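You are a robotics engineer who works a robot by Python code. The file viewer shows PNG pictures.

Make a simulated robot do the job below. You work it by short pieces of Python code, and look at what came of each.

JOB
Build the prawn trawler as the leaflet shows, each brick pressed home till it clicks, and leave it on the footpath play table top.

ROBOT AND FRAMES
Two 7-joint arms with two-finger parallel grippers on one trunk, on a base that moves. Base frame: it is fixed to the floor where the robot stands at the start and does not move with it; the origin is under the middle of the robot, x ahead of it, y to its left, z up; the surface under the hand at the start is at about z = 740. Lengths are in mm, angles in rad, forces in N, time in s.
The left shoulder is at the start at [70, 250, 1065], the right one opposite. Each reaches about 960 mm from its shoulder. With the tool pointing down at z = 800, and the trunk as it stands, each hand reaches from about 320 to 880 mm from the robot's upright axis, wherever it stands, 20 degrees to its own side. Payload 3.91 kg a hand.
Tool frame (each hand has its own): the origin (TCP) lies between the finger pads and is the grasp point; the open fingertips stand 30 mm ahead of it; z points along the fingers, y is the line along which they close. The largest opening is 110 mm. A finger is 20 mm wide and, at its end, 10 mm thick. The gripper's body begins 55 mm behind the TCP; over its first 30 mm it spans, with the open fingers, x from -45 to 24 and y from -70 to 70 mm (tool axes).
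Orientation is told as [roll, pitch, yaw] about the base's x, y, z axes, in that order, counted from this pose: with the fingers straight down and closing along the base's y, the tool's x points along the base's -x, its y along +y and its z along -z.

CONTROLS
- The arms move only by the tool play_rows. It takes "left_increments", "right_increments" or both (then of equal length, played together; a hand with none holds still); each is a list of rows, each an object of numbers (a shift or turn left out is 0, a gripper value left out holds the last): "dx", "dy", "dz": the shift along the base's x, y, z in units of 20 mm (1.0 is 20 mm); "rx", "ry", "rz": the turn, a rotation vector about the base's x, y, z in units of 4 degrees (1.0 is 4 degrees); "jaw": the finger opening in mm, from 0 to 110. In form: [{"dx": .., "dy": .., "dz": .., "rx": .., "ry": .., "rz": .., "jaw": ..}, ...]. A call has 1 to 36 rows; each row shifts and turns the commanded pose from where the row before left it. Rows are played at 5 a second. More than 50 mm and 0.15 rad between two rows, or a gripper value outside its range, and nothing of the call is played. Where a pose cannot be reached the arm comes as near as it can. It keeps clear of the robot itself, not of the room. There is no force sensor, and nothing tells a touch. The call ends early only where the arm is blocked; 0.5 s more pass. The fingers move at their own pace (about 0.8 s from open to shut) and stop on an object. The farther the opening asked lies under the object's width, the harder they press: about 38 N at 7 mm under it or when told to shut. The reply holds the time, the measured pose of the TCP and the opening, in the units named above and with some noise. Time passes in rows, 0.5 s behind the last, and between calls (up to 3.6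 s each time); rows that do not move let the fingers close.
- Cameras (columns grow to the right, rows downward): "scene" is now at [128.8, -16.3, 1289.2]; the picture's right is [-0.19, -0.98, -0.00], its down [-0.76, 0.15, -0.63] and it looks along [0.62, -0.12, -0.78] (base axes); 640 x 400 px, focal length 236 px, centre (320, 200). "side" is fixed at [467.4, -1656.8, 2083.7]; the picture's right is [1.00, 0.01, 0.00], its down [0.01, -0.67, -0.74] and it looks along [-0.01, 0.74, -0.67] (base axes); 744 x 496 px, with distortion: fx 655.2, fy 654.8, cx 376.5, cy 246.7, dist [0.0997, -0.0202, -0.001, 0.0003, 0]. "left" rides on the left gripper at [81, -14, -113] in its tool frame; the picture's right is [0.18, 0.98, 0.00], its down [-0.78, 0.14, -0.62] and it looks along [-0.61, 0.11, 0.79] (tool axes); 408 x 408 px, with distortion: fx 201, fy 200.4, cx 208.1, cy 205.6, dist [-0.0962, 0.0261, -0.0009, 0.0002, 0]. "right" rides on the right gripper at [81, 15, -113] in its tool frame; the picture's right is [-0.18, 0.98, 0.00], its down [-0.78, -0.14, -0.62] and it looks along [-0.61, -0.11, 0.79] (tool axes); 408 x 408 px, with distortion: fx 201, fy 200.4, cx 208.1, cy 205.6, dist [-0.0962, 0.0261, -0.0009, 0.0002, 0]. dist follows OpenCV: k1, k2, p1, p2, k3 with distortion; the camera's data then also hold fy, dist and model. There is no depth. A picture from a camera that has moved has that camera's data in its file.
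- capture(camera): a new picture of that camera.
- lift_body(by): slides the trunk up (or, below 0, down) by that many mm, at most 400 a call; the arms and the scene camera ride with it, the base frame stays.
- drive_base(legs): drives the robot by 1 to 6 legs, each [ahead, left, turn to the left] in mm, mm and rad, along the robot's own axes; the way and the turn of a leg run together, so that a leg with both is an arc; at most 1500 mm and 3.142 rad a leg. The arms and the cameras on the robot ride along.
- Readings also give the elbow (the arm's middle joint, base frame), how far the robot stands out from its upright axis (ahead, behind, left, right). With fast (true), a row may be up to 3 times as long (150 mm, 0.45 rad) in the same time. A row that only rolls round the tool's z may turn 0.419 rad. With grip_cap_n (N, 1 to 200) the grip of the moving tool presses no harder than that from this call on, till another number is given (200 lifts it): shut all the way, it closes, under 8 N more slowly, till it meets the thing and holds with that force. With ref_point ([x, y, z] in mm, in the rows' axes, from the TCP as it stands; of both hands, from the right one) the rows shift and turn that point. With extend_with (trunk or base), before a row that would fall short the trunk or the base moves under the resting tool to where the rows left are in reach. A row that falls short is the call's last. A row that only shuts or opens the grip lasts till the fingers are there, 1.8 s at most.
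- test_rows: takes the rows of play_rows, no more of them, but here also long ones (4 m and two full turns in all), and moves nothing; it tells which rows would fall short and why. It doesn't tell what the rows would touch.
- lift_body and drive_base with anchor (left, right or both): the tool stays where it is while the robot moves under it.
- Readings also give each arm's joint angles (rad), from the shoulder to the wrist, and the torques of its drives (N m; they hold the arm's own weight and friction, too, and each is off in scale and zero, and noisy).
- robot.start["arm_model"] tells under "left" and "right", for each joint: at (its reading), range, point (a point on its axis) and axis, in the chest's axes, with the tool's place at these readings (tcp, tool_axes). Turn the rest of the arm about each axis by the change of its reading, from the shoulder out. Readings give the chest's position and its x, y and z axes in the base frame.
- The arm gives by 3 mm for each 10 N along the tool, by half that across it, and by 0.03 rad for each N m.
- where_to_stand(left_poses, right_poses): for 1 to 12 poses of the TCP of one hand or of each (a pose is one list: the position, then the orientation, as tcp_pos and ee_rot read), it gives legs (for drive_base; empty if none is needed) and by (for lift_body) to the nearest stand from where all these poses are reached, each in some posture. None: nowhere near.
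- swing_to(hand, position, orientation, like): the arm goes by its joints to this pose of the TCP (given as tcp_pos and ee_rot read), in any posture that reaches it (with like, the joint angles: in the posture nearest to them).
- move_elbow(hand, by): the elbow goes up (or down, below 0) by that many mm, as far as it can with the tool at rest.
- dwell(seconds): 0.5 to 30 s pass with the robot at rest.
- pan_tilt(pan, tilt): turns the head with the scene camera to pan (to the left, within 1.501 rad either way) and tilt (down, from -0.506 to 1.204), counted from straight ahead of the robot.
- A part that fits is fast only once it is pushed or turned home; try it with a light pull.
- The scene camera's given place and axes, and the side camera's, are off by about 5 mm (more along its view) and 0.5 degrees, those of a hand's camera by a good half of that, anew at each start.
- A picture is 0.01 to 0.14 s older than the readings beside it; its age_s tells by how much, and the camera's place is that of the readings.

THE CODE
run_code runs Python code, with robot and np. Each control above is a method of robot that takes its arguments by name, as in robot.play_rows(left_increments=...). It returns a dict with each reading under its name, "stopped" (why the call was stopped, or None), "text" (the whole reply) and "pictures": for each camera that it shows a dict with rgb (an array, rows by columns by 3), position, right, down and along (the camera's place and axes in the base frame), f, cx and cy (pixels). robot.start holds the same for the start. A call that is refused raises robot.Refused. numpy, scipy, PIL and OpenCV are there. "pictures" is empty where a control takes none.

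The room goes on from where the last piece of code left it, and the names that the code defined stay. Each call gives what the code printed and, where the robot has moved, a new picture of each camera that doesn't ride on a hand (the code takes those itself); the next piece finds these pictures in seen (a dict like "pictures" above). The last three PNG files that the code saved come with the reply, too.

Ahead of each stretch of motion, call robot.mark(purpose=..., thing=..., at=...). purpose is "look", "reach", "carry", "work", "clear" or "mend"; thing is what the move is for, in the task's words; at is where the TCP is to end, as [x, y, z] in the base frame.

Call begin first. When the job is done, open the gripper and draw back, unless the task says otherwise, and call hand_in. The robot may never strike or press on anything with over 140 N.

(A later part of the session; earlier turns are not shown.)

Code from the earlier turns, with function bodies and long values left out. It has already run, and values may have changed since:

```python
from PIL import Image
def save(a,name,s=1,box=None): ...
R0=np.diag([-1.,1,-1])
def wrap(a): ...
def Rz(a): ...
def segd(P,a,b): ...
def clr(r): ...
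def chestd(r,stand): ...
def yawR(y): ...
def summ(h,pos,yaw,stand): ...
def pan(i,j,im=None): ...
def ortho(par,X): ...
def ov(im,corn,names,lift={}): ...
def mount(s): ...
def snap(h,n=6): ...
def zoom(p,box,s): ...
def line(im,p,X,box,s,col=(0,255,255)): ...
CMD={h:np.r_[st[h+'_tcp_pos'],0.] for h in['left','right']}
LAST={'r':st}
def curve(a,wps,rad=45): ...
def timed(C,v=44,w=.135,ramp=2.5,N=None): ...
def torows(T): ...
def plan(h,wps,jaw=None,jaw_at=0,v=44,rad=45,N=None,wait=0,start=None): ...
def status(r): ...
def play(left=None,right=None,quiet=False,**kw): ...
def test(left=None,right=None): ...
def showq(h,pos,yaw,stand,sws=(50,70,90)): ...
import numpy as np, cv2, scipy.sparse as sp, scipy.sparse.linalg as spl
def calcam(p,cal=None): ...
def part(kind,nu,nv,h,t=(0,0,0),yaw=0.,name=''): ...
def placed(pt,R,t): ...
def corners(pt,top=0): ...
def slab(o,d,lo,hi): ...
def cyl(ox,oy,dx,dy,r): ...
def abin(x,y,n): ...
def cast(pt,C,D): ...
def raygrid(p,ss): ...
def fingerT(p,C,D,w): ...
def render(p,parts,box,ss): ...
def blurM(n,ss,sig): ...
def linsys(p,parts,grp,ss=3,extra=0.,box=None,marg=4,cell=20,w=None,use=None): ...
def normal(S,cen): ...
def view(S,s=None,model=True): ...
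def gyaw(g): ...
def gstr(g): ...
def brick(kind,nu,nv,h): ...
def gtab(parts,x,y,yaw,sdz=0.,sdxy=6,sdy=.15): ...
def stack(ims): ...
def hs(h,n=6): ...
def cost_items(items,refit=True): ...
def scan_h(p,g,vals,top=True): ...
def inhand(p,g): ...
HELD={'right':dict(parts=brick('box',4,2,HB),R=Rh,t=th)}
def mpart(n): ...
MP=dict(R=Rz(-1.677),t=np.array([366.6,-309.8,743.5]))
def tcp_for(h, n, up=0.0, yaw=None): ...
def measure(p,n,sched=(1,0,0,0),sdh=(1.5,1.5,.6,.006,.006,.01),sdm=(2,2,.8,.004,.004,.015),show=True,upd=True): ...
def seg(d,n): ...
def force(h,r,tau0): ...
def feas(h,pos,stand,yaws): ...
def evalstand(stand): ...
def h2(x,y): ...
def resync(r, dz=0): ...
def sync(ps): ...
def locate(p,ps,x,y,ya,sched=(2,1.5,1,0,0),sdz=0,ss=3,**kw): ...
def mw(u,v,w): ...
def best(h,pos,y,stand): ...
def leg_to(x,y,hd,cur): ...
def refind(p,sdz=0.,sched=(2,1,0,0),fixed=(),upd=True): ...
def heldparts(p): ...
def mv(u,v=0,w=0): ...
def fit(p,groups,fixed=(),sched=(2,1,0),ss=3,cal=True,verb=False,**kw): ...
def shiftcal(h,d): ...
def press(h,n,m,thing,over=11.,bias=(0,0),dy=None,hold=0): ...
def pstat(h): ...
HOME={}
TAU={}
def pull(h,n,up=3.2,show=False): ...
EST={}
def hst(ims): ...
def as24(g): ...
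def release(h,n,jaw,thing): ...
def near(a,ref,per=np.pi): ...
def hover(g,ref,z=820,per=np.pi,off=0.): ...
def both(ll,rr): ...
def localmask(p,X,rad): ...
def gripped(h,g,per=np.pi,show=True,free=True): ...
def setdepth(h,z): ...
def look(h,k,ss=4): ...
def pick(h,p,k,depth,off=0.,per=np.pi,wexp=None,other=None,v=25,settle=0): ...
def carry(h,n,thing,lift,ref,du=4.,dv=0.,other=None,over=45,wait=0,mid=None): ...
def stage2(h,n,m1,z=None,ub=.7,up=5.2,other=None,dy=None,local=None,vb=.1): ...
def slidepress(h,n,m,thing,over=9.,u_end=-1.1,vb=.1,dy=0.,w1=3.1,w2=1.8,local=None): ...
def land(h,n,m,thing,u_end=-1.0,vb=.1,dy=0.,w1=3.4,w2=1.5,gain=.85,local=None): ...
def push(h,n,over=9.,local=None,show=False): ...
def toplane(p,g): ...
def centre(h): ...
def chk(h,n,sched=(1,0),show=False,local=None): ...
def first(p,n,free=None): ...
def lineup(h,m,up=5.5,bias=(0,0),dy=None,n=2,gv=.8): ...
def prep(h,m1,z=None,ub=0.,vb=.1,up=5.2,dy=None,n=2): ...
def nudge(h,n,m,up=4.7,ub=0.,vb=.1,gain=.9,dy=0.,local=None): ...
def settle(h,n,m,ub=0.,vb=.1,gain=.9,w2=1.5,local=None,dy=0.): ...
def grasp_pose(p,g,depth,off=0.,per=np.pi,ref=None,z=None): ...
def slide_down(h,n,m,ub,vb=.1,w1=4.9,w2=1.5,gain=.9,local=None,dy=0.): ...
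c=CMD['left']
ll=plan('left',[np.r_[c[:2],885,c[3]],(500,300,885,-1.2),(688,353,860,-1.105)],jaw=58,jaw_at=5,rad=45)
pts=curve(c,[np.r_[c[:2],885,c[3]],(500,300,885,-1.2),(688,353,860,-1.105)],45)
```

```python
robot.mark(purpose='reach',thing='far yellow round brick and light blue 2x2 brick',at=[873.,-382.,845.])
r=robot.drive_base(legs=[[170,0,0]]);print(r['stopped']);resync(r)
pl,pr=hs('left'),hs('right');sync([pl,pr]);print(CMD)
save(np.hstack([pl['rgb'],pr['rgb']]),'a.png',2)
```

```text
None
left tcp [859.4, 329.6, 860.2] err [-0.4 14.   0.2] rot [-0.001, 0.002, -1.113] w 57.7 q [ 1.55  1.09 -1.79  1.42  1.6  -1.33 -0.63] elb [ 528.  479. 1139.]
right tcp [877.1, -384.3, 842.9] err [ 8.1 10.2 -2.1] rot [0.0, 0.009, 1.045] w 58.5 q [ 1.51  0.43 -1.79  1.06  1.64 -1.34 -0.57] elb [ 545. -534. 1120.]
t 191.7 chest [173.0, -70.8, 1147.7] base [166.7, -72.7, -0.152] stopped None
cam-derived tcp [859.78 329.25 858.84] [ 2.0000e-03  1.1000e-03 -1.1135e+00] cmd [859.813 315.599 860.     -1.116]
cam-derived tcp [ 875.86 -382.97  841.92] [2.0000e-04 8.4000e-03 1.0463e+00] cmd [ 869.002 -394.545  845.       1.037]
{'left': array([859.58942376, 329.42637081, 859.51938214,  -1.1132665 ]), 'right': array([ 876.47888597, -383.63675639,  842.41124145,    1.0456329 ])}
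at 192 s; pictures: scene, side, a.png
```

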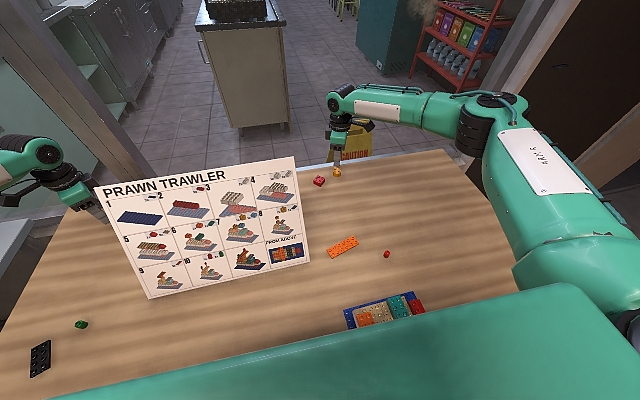

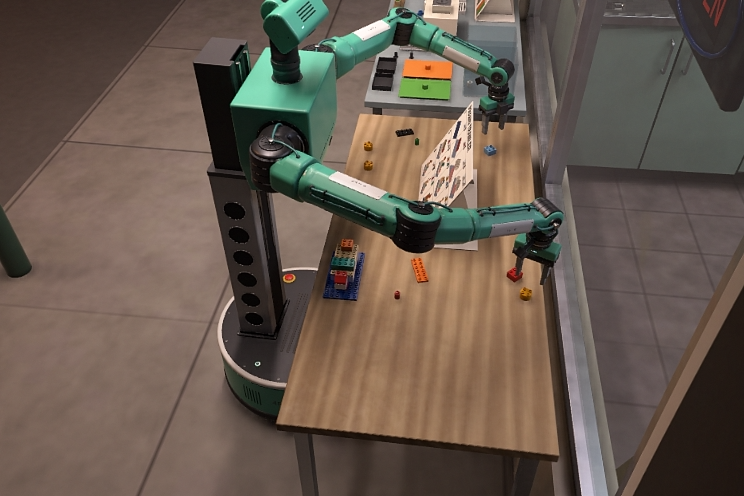

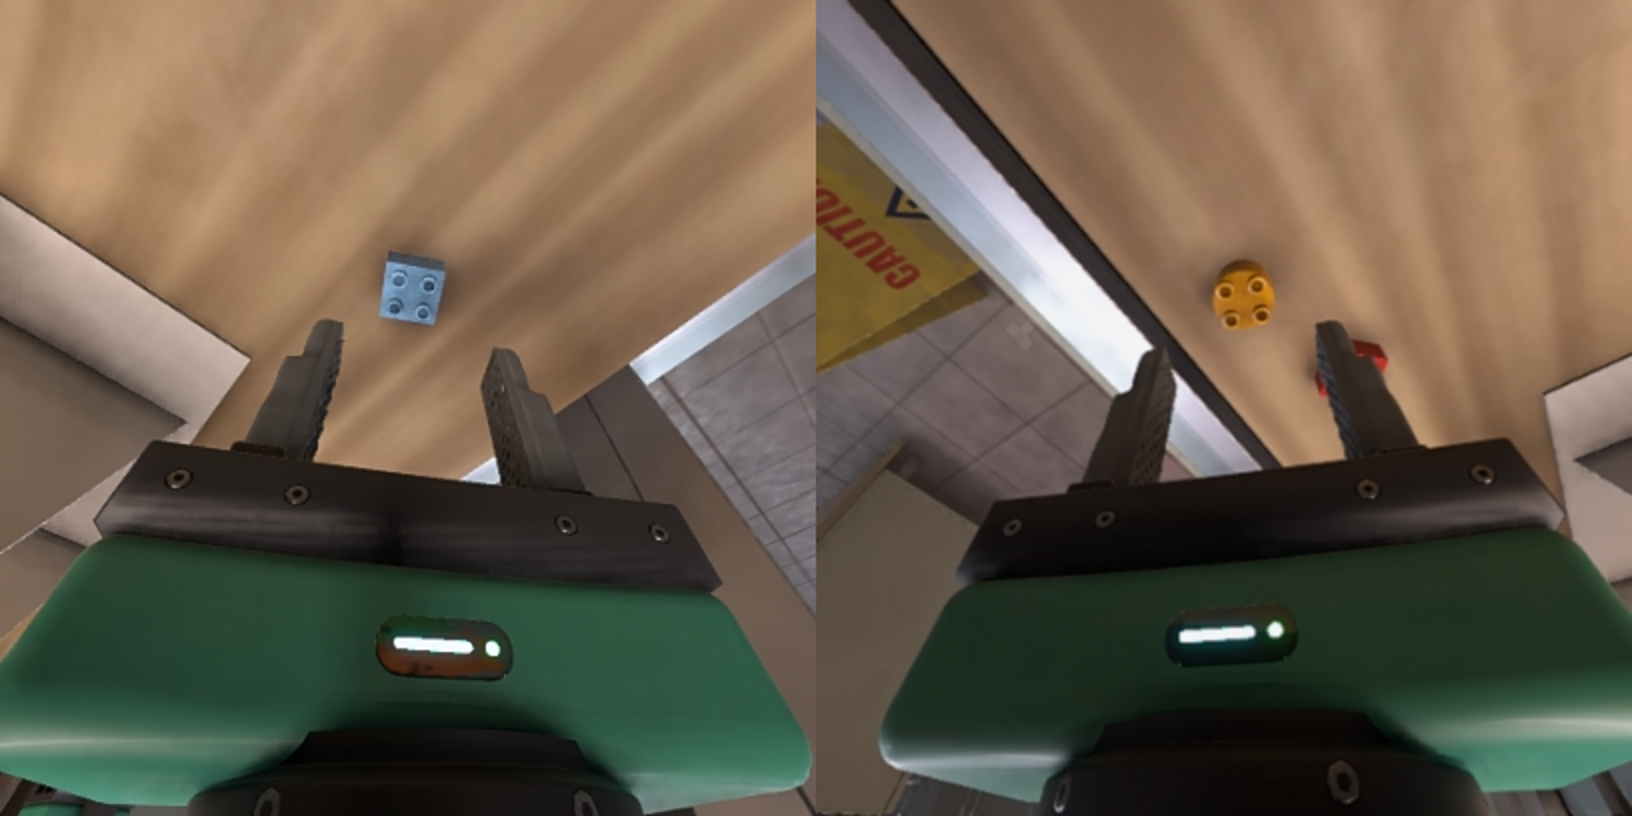

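```python
out=[]
for p,k in((pl,'lb'),(pr,'yF')):
    g0=EST[k];g,S=locate(p,g0['parts'],*g0['t'][:2],gyaw(g0),sdz=3,ss=4,sched=(4,3,2,1,0));EST[k]=toplane(p,g);print(k,EST[k]['t'],gyaw(EST[k]));out.append(view(S))
    print(grasp_pose(p,EST[k],40.3,per=np.pi/2))
save(out[0],'a.png');save(out[1],'b.png')
```

```text
t [858.68 327.   737.53] yaw 0.4617 tilt [-0.  0.] err [0.135 0.189 0.608 0.004] step [ 0.001 -0.003 -0.006  0.   ] rms 11.0
lb [858.76837768 326.86827441 737.11938214] 0.46165241794394035
[858.57895392 327.04190361 778.1         -1.10914391]
t [ 873.94 -383.03  735.48] yaw 2.6234 tilt [0. 0.] err [0.125 0.153 0.512 0.004] step [ 0.005  0.    -0.005 -0.   ] rms 8.3
yF [ 873.63929443 -383.42266066  736.71124145] 2.623389929034871
[ 874.26040846 -384.08590427  777.5           1.0525936 ]
at 192 s; pictures: a.png, b.png
```

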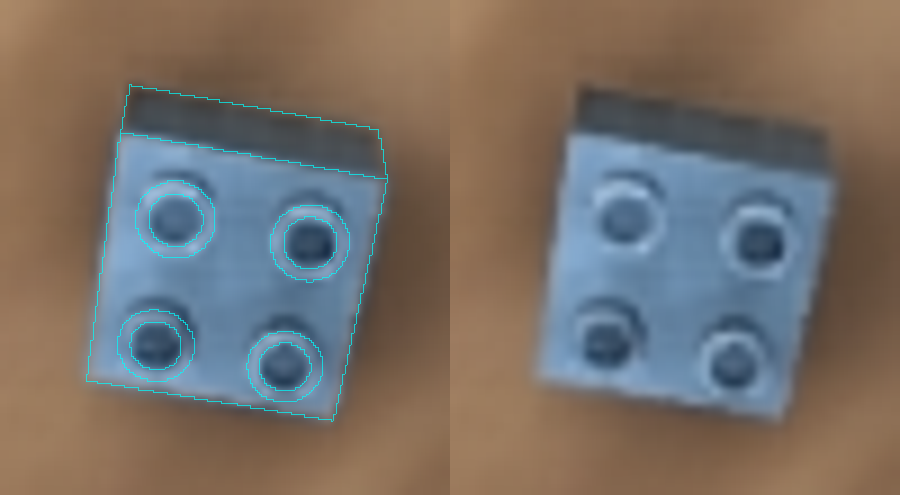

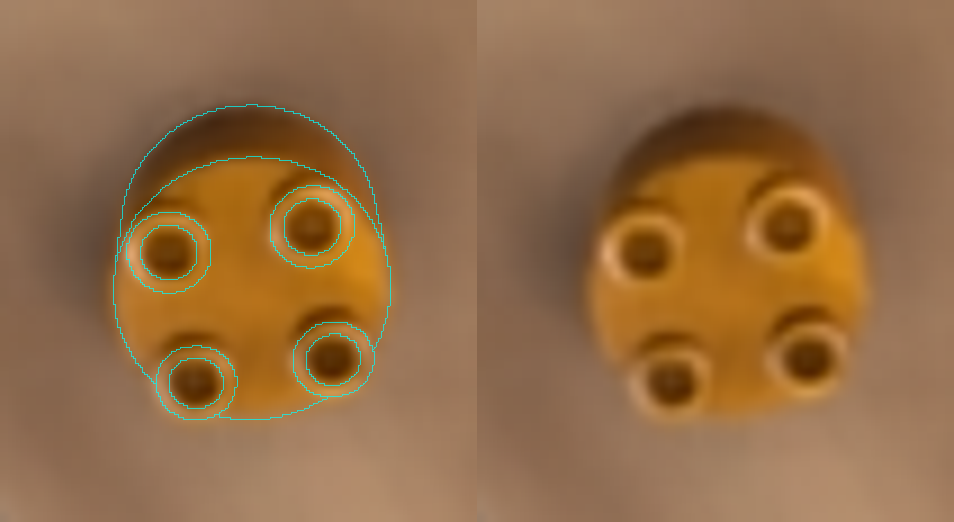

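```python
TL=grasp_pose(pl,EST['lb'],40.3,off=1.0,per=np.pi/2);TR=grasp_pose(pr,EST['yF'],40.3,off=-0.8,per=np.pi/2);print(TL,TR)
for h,T in(('left',TL),('right',TR)): TAU[h]=np.array(LAST['r'][h+'_joint torques']);HOME[h]=T[2]
robot.mark(purpose='reach',thing='far yellow round brick and light blue 2x2 brick',at=[float(x) for x in TR[:3]])
ll=plan('left',[TL],v=25);rr=plan('right',[TR],v=25,N=len(ll));print(len(ll),len(rr))
n=max(len(ll),len(rr))
ll+= [dict(dx=0.)]*(n+1-len(ll))+[dict(jaw=0.)];rr+=[dict(dx=0.)]*(n+1-len(rr))+[dict(jaw=0.)]
tx=test(left=ll,right=rr);print(tx);assert tx.startswith('every')
play(left=ll,right=rr,quiet=True);pstat('left');pstat('right')
p1=gripped('left',EST['lb'],per=np.pi/2);Image.open('g.png').save('a.png')
p2=gripped('right',EST['yF'],per=np.pi/2)
```

```text
[859.02438208 326.14658592 778.1         -1.10914391] [ 873.86415276 -384.78087291  777.5           1.0525936 ]
6 6
every row is in reach
left tcp [858.9, 325.9, 779.7] err [-0.1 -0.2  1.6] above home 1.6 rot [-0.003, 0.002, -1.113] w 30.3 F [ 4.2 -1.3 -3.3] t 193.9
right tcp [872.9, -385.0, 780.1] err [-1.  -0.2  2.6] above home 2.6 rot [-0.005, 0.01, 1.053] w 29.9 F [1.7 0.7 1.9] t 193.9
cam-derived tcp [859.01 325.   778.49] [ 1.0000e-04  1.4000e-03 -1.1131e+00] cmd [859.024 326.147 778.1    -1.109]
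in hand [ 2.900e-01 -2.000e-02  3.946e+01] kinematic depth 41.30 yaw 1.5772 t [858.84 325.31 739.03] yaw 0.4641 tilt [-0.  0.] err [0.147 0.2   0.395 0.004] step [-0.016 -0.024 -0.018 -0.   ] rms 9.8
cam-derived tcp [ 872.57 -384.91  779.92] [-0.0052  0.0107  1.0557] cmd [ 873.864 -384.781  777.5      1.053]
in hand [-1.84 -0.08 43.45] kinematic depth 42.81 yaw 1.5558 t [ 873.51 -383.86  736.45] yaw 2.6114 tilt [-0.  0.] err [0.177 0.232 0.462 0.005] step [-0.003  0.001  0.008  0.   ] rms 10.2
at 194 s; pictures: scene, side, a.png, g.png
```

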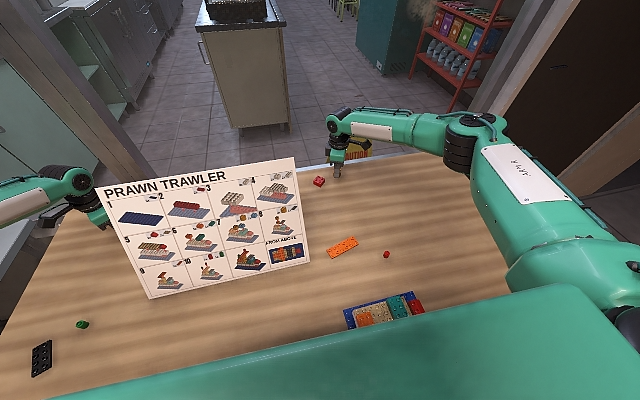

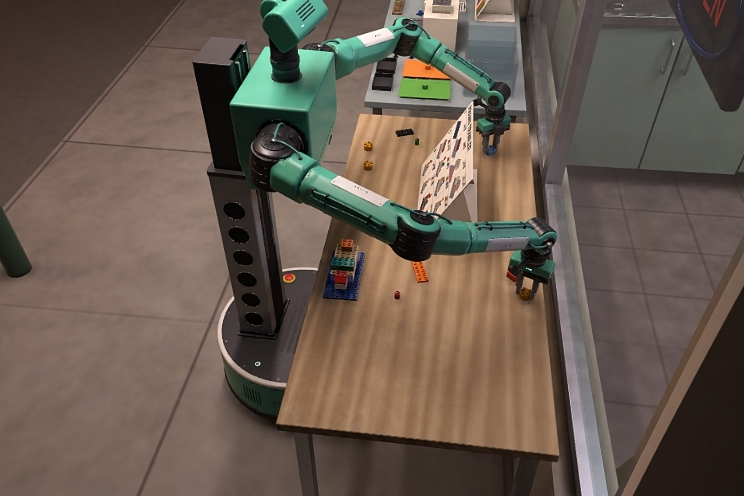

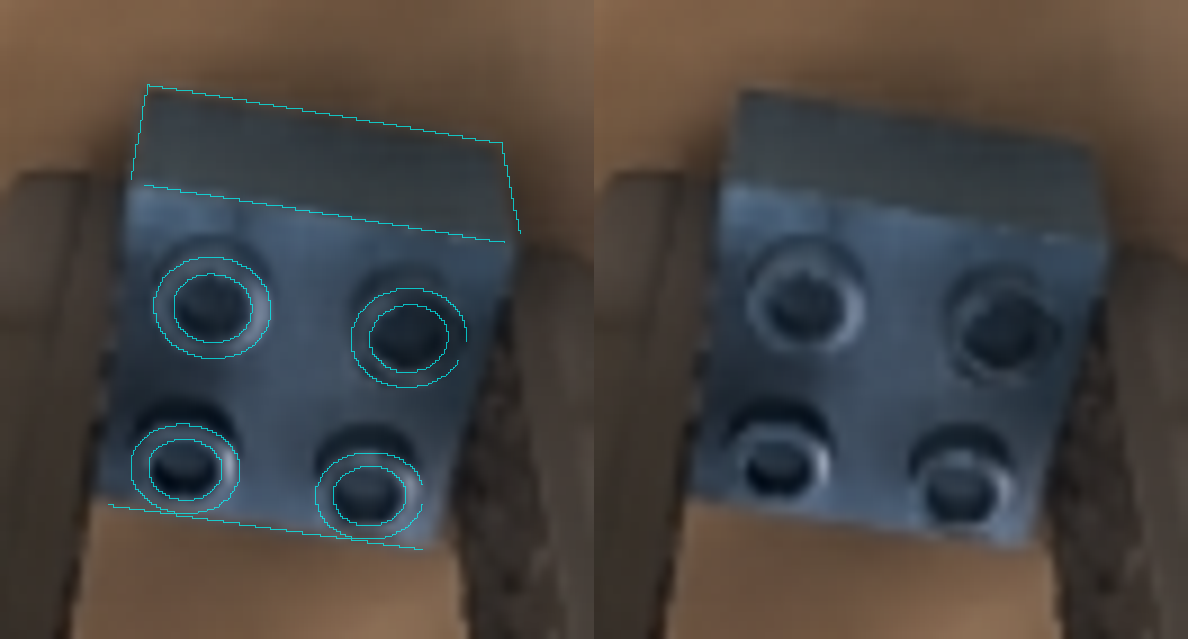

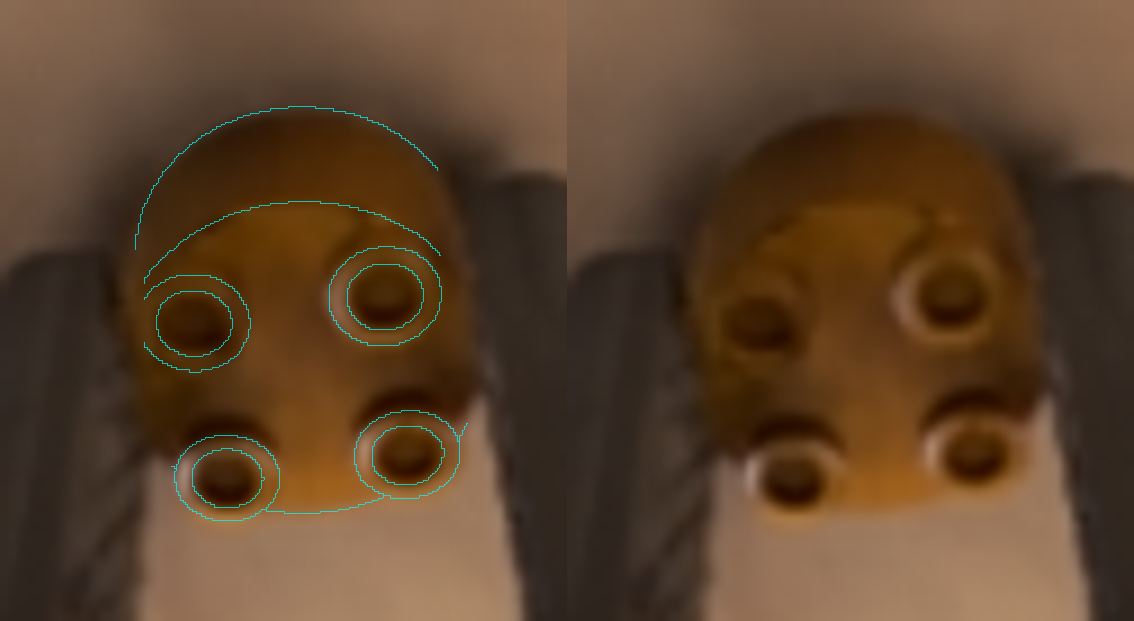

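```python
setdepth('left',HELD['left']['kin']-0.4);centre('left');setdepth('right',HELD['right']['kin']+0.1);centre('right')
print(HELD['left']['t'],HELD['right']['t'])
robot.mark(purpose='carry',thing='yellow round brick and light blue 2x2 brick',at=[float(x) for x in tcp_for('right','y1',0,yaw=1.475)[:3]])
cl,cr=CMD['left'],CMD['right']
both(plan('left',[np.r_[cl[:2],860,cl[3]]]),plan('right',[np.r_[cr[:2],860,cr[3]]]))
r=robot.drive_base(legs=[[-170,0,0]]);print(r['stopped']);resync(r)
pl,pr=hs('left'),hs('right');sync([pl,pr]);print(CMD)
save(np.hstack([pl['rgb'],pr['rgb']]),'a.png',2)
```

```text
[-6.03298889e-01  3.00000000e-02  4.08963035e+01] [-1.50007956 -0.07       42.90985222]
every row is in reach 5 5
left tcp [857.1, 325.7, 860.3] err [-1.9 -0.4  0.3] rot [-0.003, 0.002, -1.113] w 30.3 q [ 1.57  1.08 -1.82  1.43  1.61 -1.33 -0.62] elb [ 529.  476. 1139.]
right tcp [873.9, -386.3, 861.6] err [ 0.  -1.5  1.6] rot [-0.005, 0.012, 1.053] w 29.9 q [ 1.54  0.45 -1.79  1.1   1.64 -1.36 -0.56] elb [ 540. -541. 1129.]
t 195.8 chest [170.7, -70.3, 1146.7] base [166.5, -72.6, -0.152] stopped None
None
left tcp [689.5, 349.3, 861.3] err [-1.9 -4.6  1.3] rot [-0.003, 0.0, -1.114] w 30.3 q [ 1.57  1.08 -1.82  1.43  1.61 -1.33 -0.62] elb [ 362.  503. 1140.]
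right tcp [703.1, -362.8, 861.8] err [-4.6 -5.8  1.8] rot [-0.001, 0.011, 1.052] w 29.9 q [ 1.54  0.45 -1.79  1.09  1.65 -1.36 -0.56] elb [ 374. -514. 1130.]
t 197.6 chest [2.9, -46.0, 1145.7] base [-0.3, -46.2, -0.15] stopped None
cam-derived tcp [688.07 348.79 861.55] [-1.100e-03  1.700e-03 -1.113e+00] cmd [691.426 353.931 860.     -1.107]
cam-derived tcp [ 703.24 -360.8   861.14] [9.0000e-04 9.3000e-03 1.0544e+00] cmd [ 707.687 -356.966  860.       1.055]
{'left': array([688.78730338, 349.04280633, 861.4232466 ,  -1.11347527]), 'right': array([ 703.16937433, -361.79935238,  861.47096088,    1.05318101])}
at 198 s; pictures: scene, side, a.png
```

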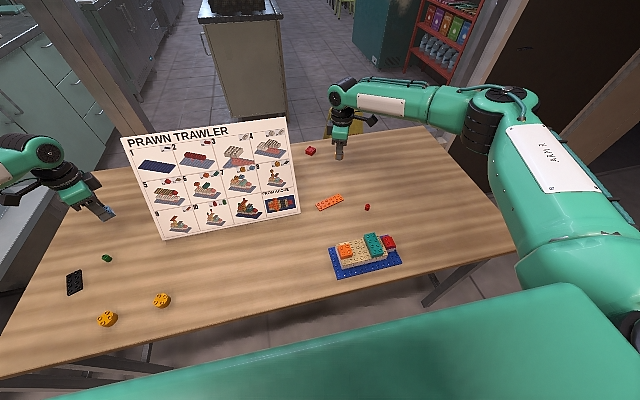

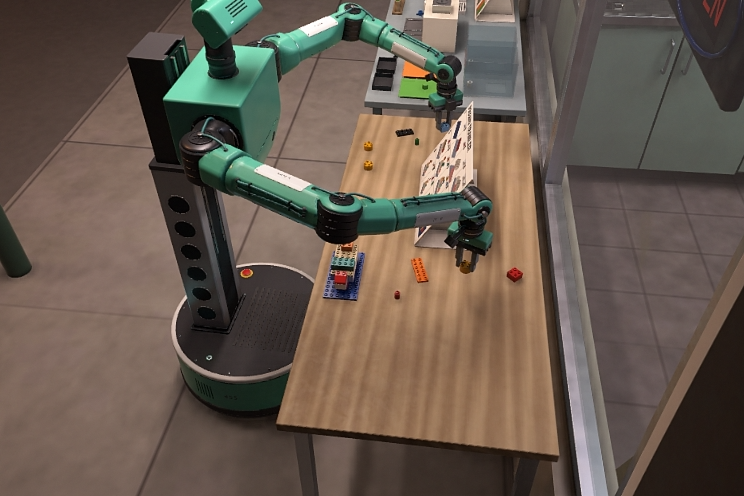

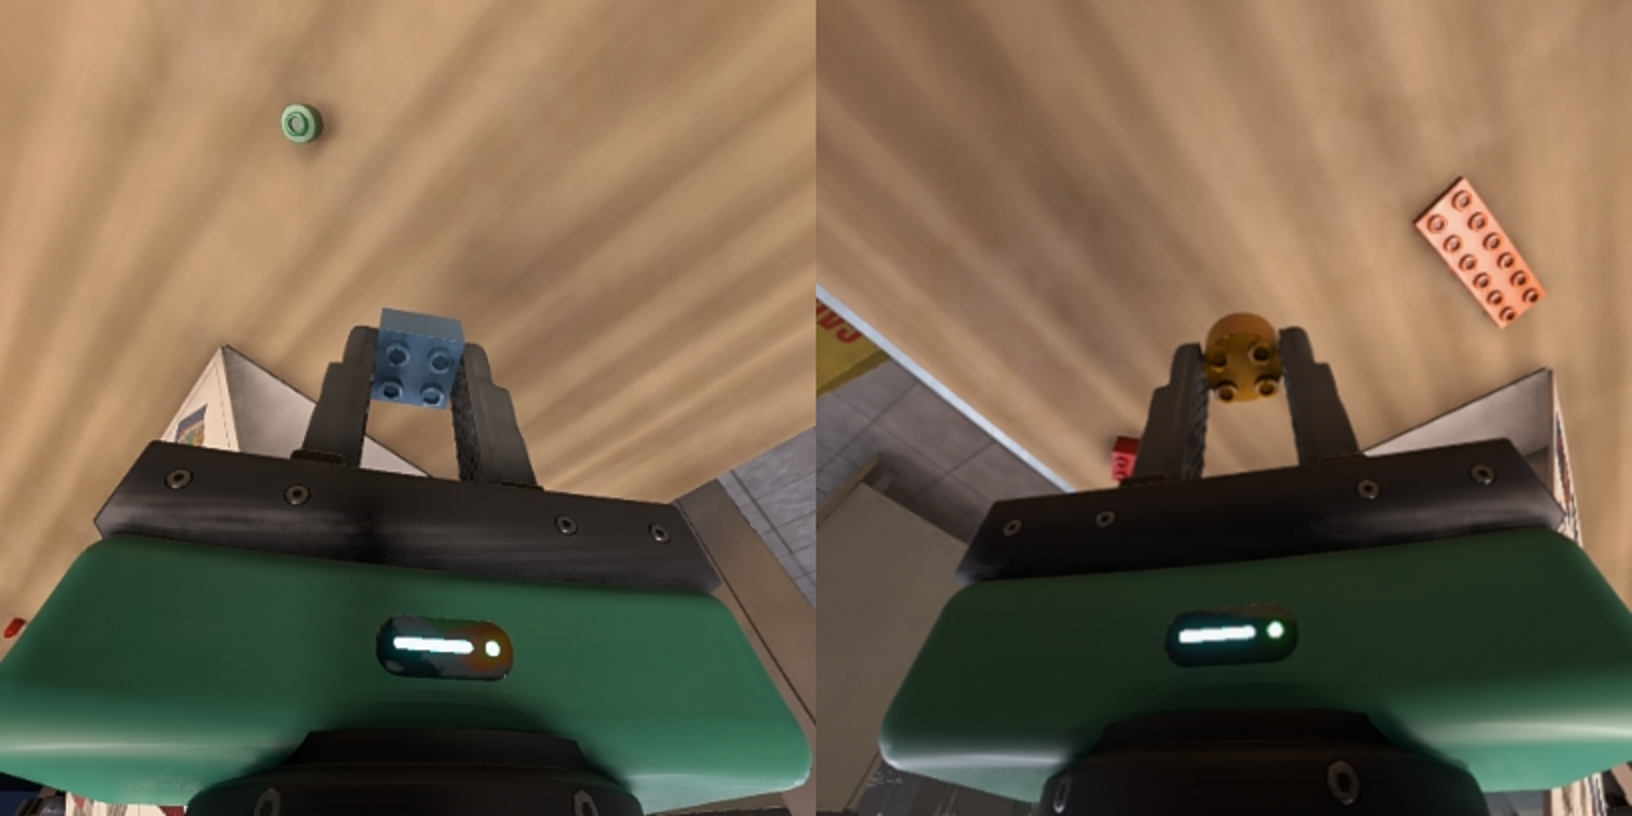

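```python
CMD['right'][2]=862.6;CMD['left'][2]=860.5
g0=EST['boom'];g,S=locate(pr,g0['parts'],*g0['t'][:2],gyaw(g0),sdz=1,ss=3,sched=(3,2,1,0));EST['boom']=toplane(pr,g);print(EST['boom']['t'])
g0=EST['gl'];g,S=locate(pl,g0['parts'],*g0['t'][:2],gyaw(g0),sdz=1,ss=4,sched=(3,2,1,0));EST['gl']=toplane(pl,g);print(EST['gl']['t']);save(view(S),'a.png')
for p in(pl,pr):
    h=p['h'];H=HELD[h]
    for sdz in(0,3):
        gs,S=fit(p,[dict(parts=H['parts'],R=p['R']@H['R'],t=p['tcp']+p['R']@H['t'],sd=[2,2,sdz,0,0,.05])],sched=(2,1,0),ss=4);Rh,th=inhand(p,gs[0])
        print(h,th.round(2),'yaw %.4f'%np.arctan2(*(R0@Rh)[1::-1,0]),'rms %.1f'%S['rms'],gs[0]['err'].round(3))
save(view(S),'b.png')
```

```text
t [ 584.43 -281.57  735.87] yaw -1.3919 tilt [ 0. -0.] err [0.051 0.083 0.158 0.001] step [-0.004  0.005 -0.005  0.   ] rms 10.9
[ 584.73481518 -282.19861382  736.87096088]
t [597.96 380.32 735.41] yaw -2.9622 tilt [0. 0.] err [0.152 0.128 0.837 0.037] step [-0.001 -0.    -0.009  0.01 ] rms 11.8
[598.447178   380.72552101 737.9232466 ]
left [-0.53  0.15 40.9 ] yaw 1.5815 rms 10.4 [0.049 0.043 0.    0.    0.    0.003]
left [-0.74  0.17 41.29] yaw 1.5809 rms 10.4 [0.118 0.155 0.307 0.    0.    0.003]
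right [-1.78 -0.17 42.91] yaw 1.5666 rms 10.8 [0.055 0.046 0.    0.    0.    0.005]
right [-2.96 -0.33 45.07] yaw 1.5666 rms 10.5 [0.114 0.148 0.319 0.    0.    0.005]
at 198 s; pictures: a.png, b.png
```

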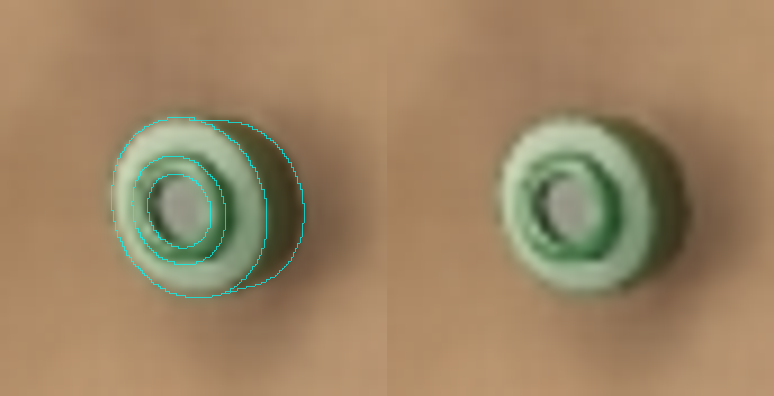

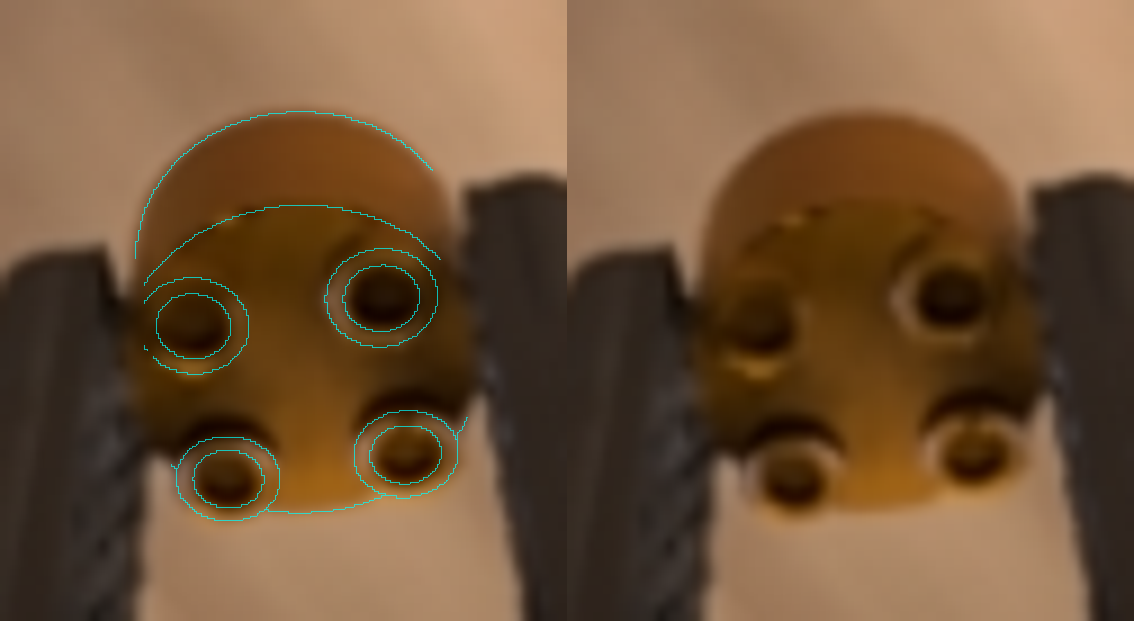

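```python
for p in(pl,pr):
    h=p['h'];H=HELD[h]
    gs,S=fit(p,[dict(parts=H['parts'],R=p['R']@H['R'],t=p['tcp']+p['R']@H['t'],sd=[2,2,0,0,0,.05])],sched=(2,1,0),ss=4);H['R'],H['t']=inhand(p,gs[0]);centre(h)
ll=plan('left',[(520,315,885,-1.2),(440,60,900,-1.45)],rad=60)
m1=carry('right','y1','yellow round brick',875,1.475,du=4,other=ll)
```

```text
hover [ 365.95364143 -275.93550517  841.5071797     1.47452584]
every row is in reach 13 12
left tcp [439.4, 60.5, 902.0] err [-0.6  0.5  2. ] rot [-0.001, 0.0, -1.451] w 30.3 q [ 1.62  0.83 -1.79  2.28  1.48 -1.41  0.15] elb [ 430.  424. 1151.]
right tcp [365.8, -276.7, 839.0] err [-0.2 -0.8 -2.5] rot [0.0, 0.009, 1.477] w 29.9 q [ 1.56  0.8  -1.94  2.3   1.3  -1.31 -0.1 ] elb [ 275. -620. 1130.]
t 200.6 chest [2.0, -45.3, 1145.6] base [-0.2, -46.2, -0.15] stopped None
cam-derived tcp [ 365.31 -274.66  838.12] [1.400e-03 1.200e-02 1.477e+00] cmd [ 365.954 -275.936  841.507    1.475]
held [-1.65 -0.08 42.91] was [-1.78 -0.07 42.91] err [0.   0.04 0.  ] step [0.   0.01 0.  ]
model t [ 365.33 -302.83  742.97] yaw -1.6666 tilt [-0.  0.] err [0.015 0.013 0.041 0.   ] step [ 0.006  0.008  0.024 -0.   ]
off home (u,v,w) [ 2.82 -2.69  7.43] yaw -0.0023 tilt [-0.0014  0.0066] rms 11.0
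depths: kin 42.81 pick 43.45 hover 42.91
at 201 s; pictures: scene, side, m.png
```

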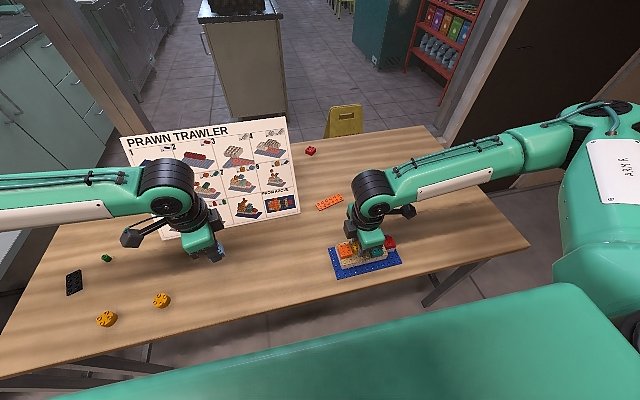

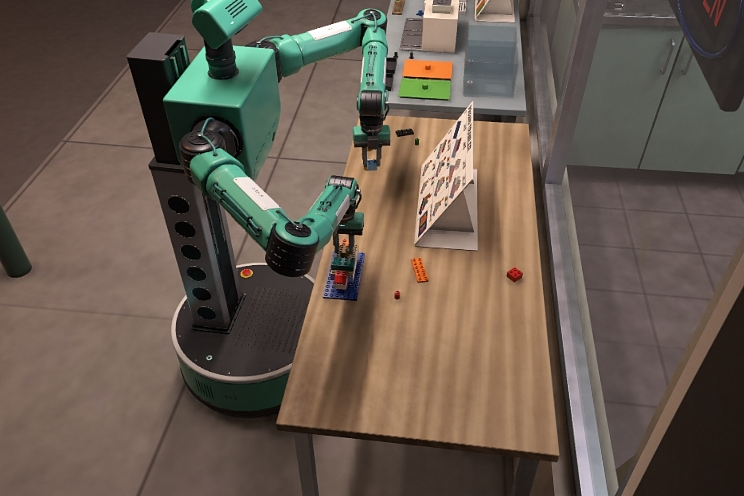

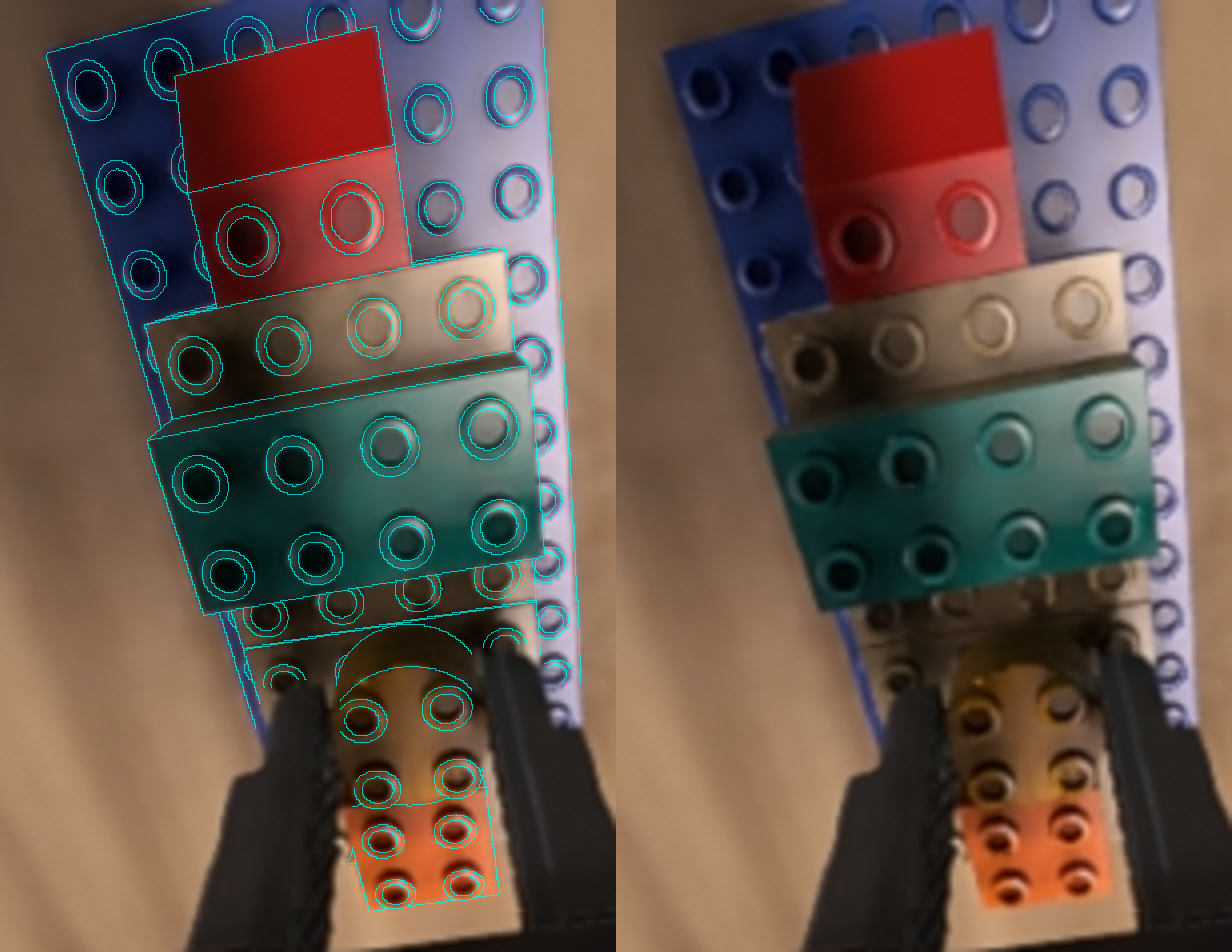

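```python
MP['t'][:2]=m1['gm']['t'][:2];MP['R']=Rz(gyaw(m1['gm']))
rr=prep('right',m1,ub=0.4,vb=.1,up=5.5,dy=0.);centre('right')
play(right=rr,quiet=True);TAU['right']=np.array(LAST['r']['right_joint torques'])
m2=chk('right','y1',sched=(2,1,0),show=True)
```

```text
cam-derived tcp [ 368.   -273.74  836.65] [3.0000e-04 1.1800e-02 1.4774e+00] cmd [ 368.409 -273.741  839.579    1.475]
held [-1.63 -0.07 42.91] was [-1.65 -0.07 42.91] err [0.   0.04 0.  ] step [0.   0.01 0.  ]
model t [ 365.59 -303.43  743.14] yaw -1.6663 tilt [-0.  0.] err [0.014 0.013 0.041 0.   ] step [ 0.001  0.003  0.005 -0.   ]
off home (u,v,w) [ 1.09 -0.38  5.79] yaw -0.0022 tilt [-0.0012  0.0055] rms 11.2
at 201 s; pictures: scene, side, m.png
```

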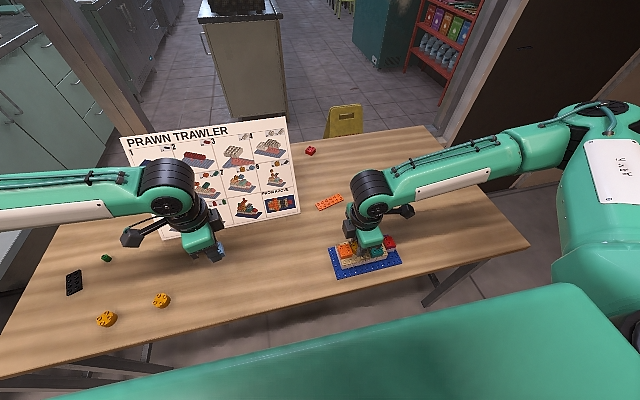

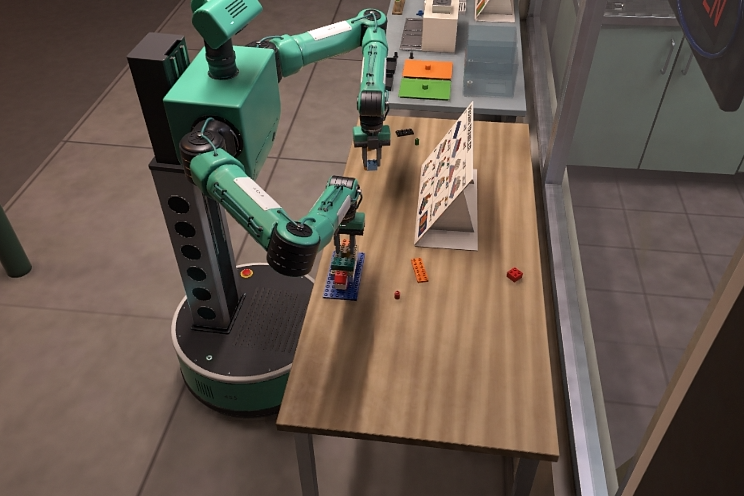

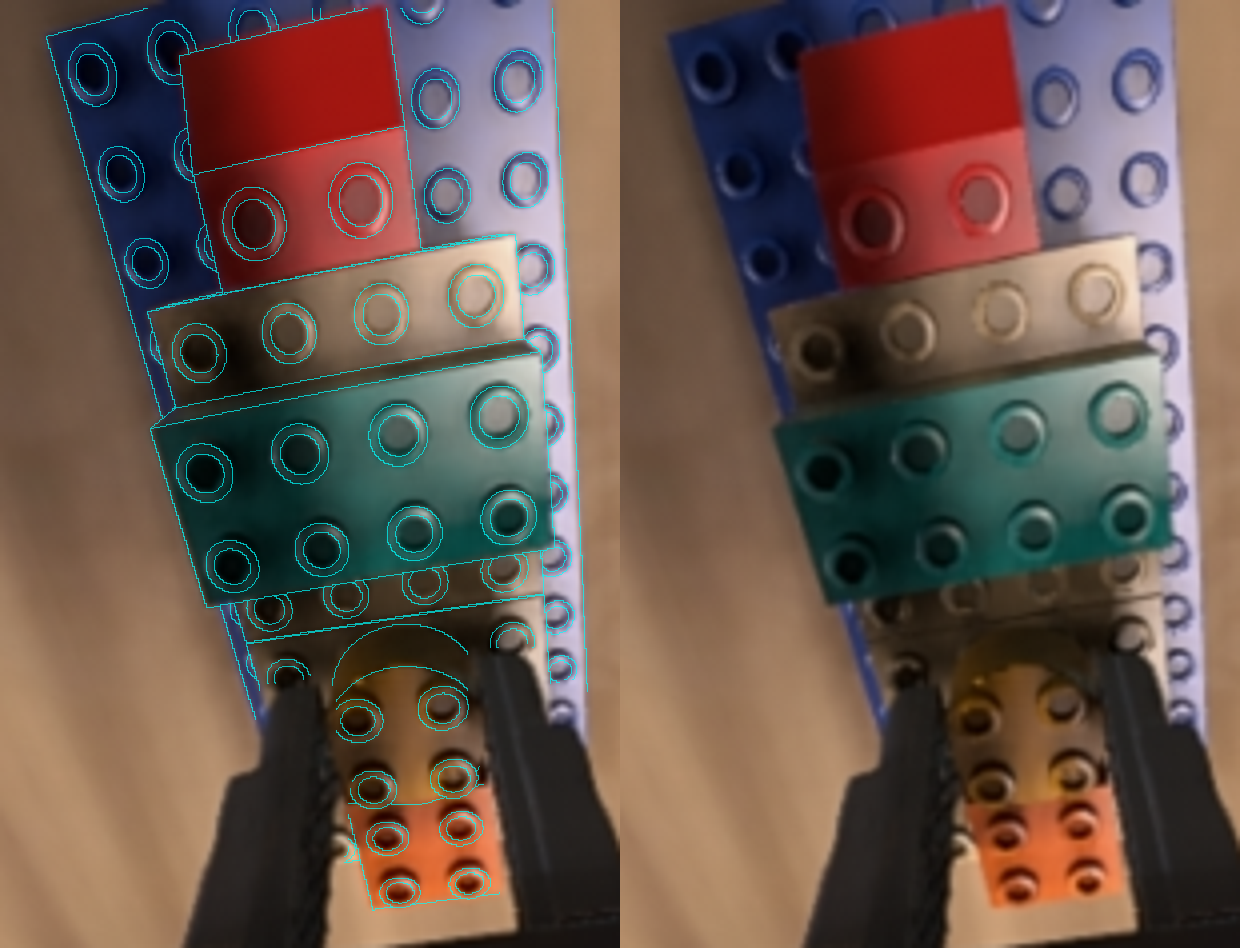

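```python
m3=slide_down('right','y1',m2,ub=0.0,vb=.1,w1=4.7)
```

```text
right tcp [369.3, -272.1, 833.4] err [ 0.4  0.6 -1.9] above home -0.4 rot [0.0, 0.009, 1.477] w 29.9 F [ 0.4 -0.5  2.6] t 202.3
cam-derived tcp [ 368.14 -272.98  834.76] [0.0021 0.0139 1.4767] cmd [ 368.942 -272.697  835.292    1.475]
held [-1.64 -0.07 42.91] was [-1.65 -0.07 42.91] err [0.   0.04 0.  ] step [0.   0.01 0.  ]
model t [ 365.12 -304.09  744.01] yaw -1.6685 tilt [-0.  0.] err [0.014 0.013 0.04  0.   ] step [ 0.     0.003 -0.001 -0.   ]
off home (u,v,w) [-0.29 -0.06  3.02] yaw -0.0007 tilt [-0.0033  0.0073] rms 11.2
at 202 s; pictures: scene, side
```

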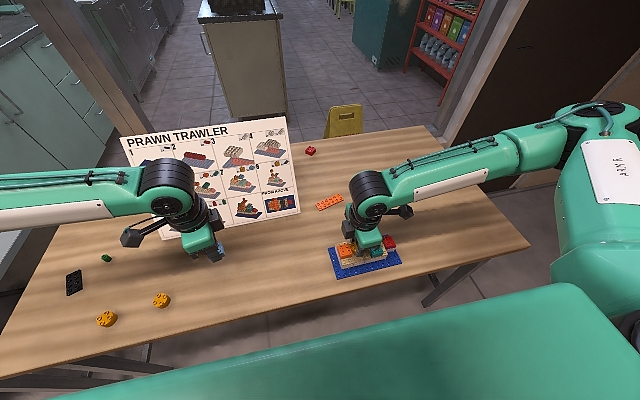

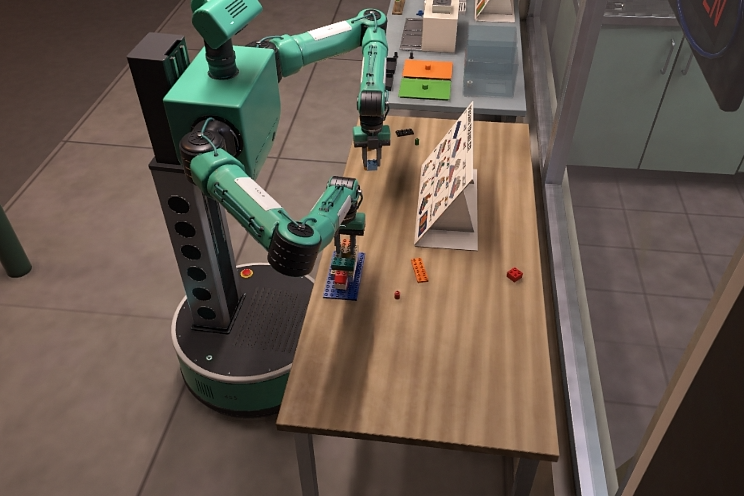

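```python
robot.mark(purpose='work',thing='yellow round brick',at=[float(x) for x in np.r_[CMD['right'][:2],HOME['right']]])
m4=push('right','y1',over=8,show=True)
```

```text
right tcp [369.4, -272.9, 831.5] err [ 0.5 -0.2  5.7] above home -2.3 rot [0.0, 0.01, 1.477] w 29.9 F [-1.9 -5.7 23.5] t 203.2
cam-derived tcp [ 368.21 -273.41  830.54] [-0.002   0.0123  1.478 ] cmd [ 368.942 -272.697  825.792    1.475]
held [-1.8  -0.06 42.91] was [-1.65 -0.07 42.91] err [0.   0.04 0.  ] step [-0.  0. -0.]
model t [ 365.41 -304.43  743.14] yaw -1.6678 tilt [-0.  0.] err [0.014 0.013 0.039 0.   ] step [-0.001  0.001  0.016 -0.   ]
off home (u,v,w) [-0.42 -0.08 -0.32] yaw -0.0000 tilt [-0.0017  0.0032] rms 11.3
at 203 s; pictures: scene, side, m.png
```

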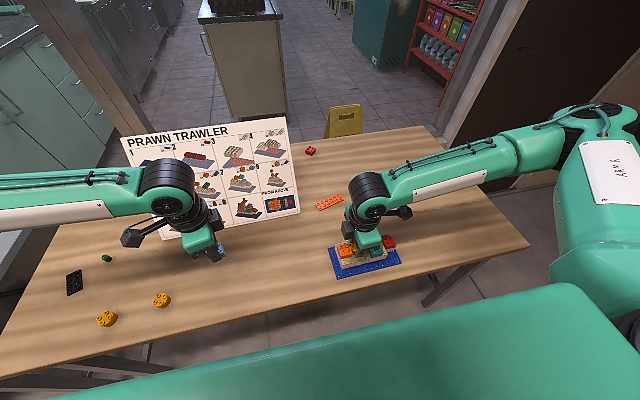

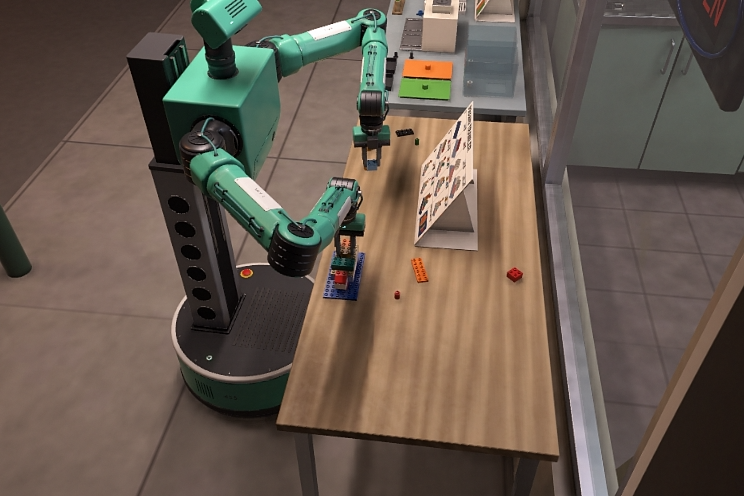

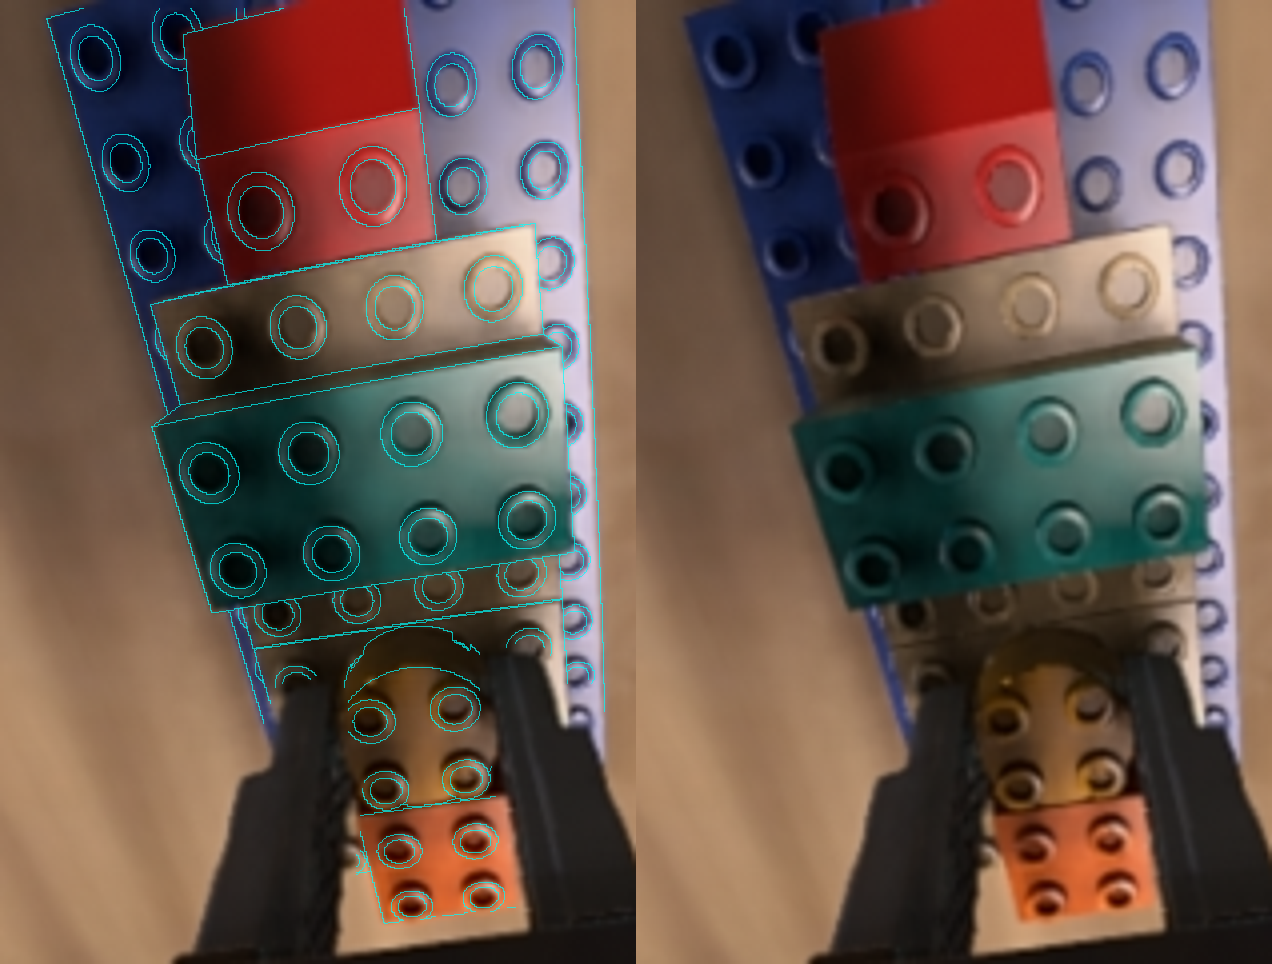

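```python
m5=pull('right','y1',up=2.6)
```

```text
right tcp [369.5, -273.2, 833.3] err [ 0.6 -0.5 -3.1] above home -0.5 rot [0.001, 0.007, 1.477] w 29.9 F [-1.3 -1.1 -2.6] t 204.3
cam-derived tcp [ 369.98 -272.7   832.41] [0.0023 0.0095 1.4751] cmd [ 368.942 -272.697  836.392    1.475]
held [-1.8  -0.06 42.91] was [-1.65 -0.07 42.91] err [0.05 0.04 0.  ] step [ 0.01 -0.   -0.  ]
model t [ 366.84 -303.59  744.8 ] yaw -1.6718 tilt [0.0005 0.0014] err [0.019 0.019 0.041 0.   ] step [ 0.003  0.006  0.024 -0.   ]
off home (u,v,w) [-0.38 -0.05 -0.07] yaw -0.0004 tilt [0.0026 0.0071] rms 11.3
at 204 s; pictures: scene, side
```

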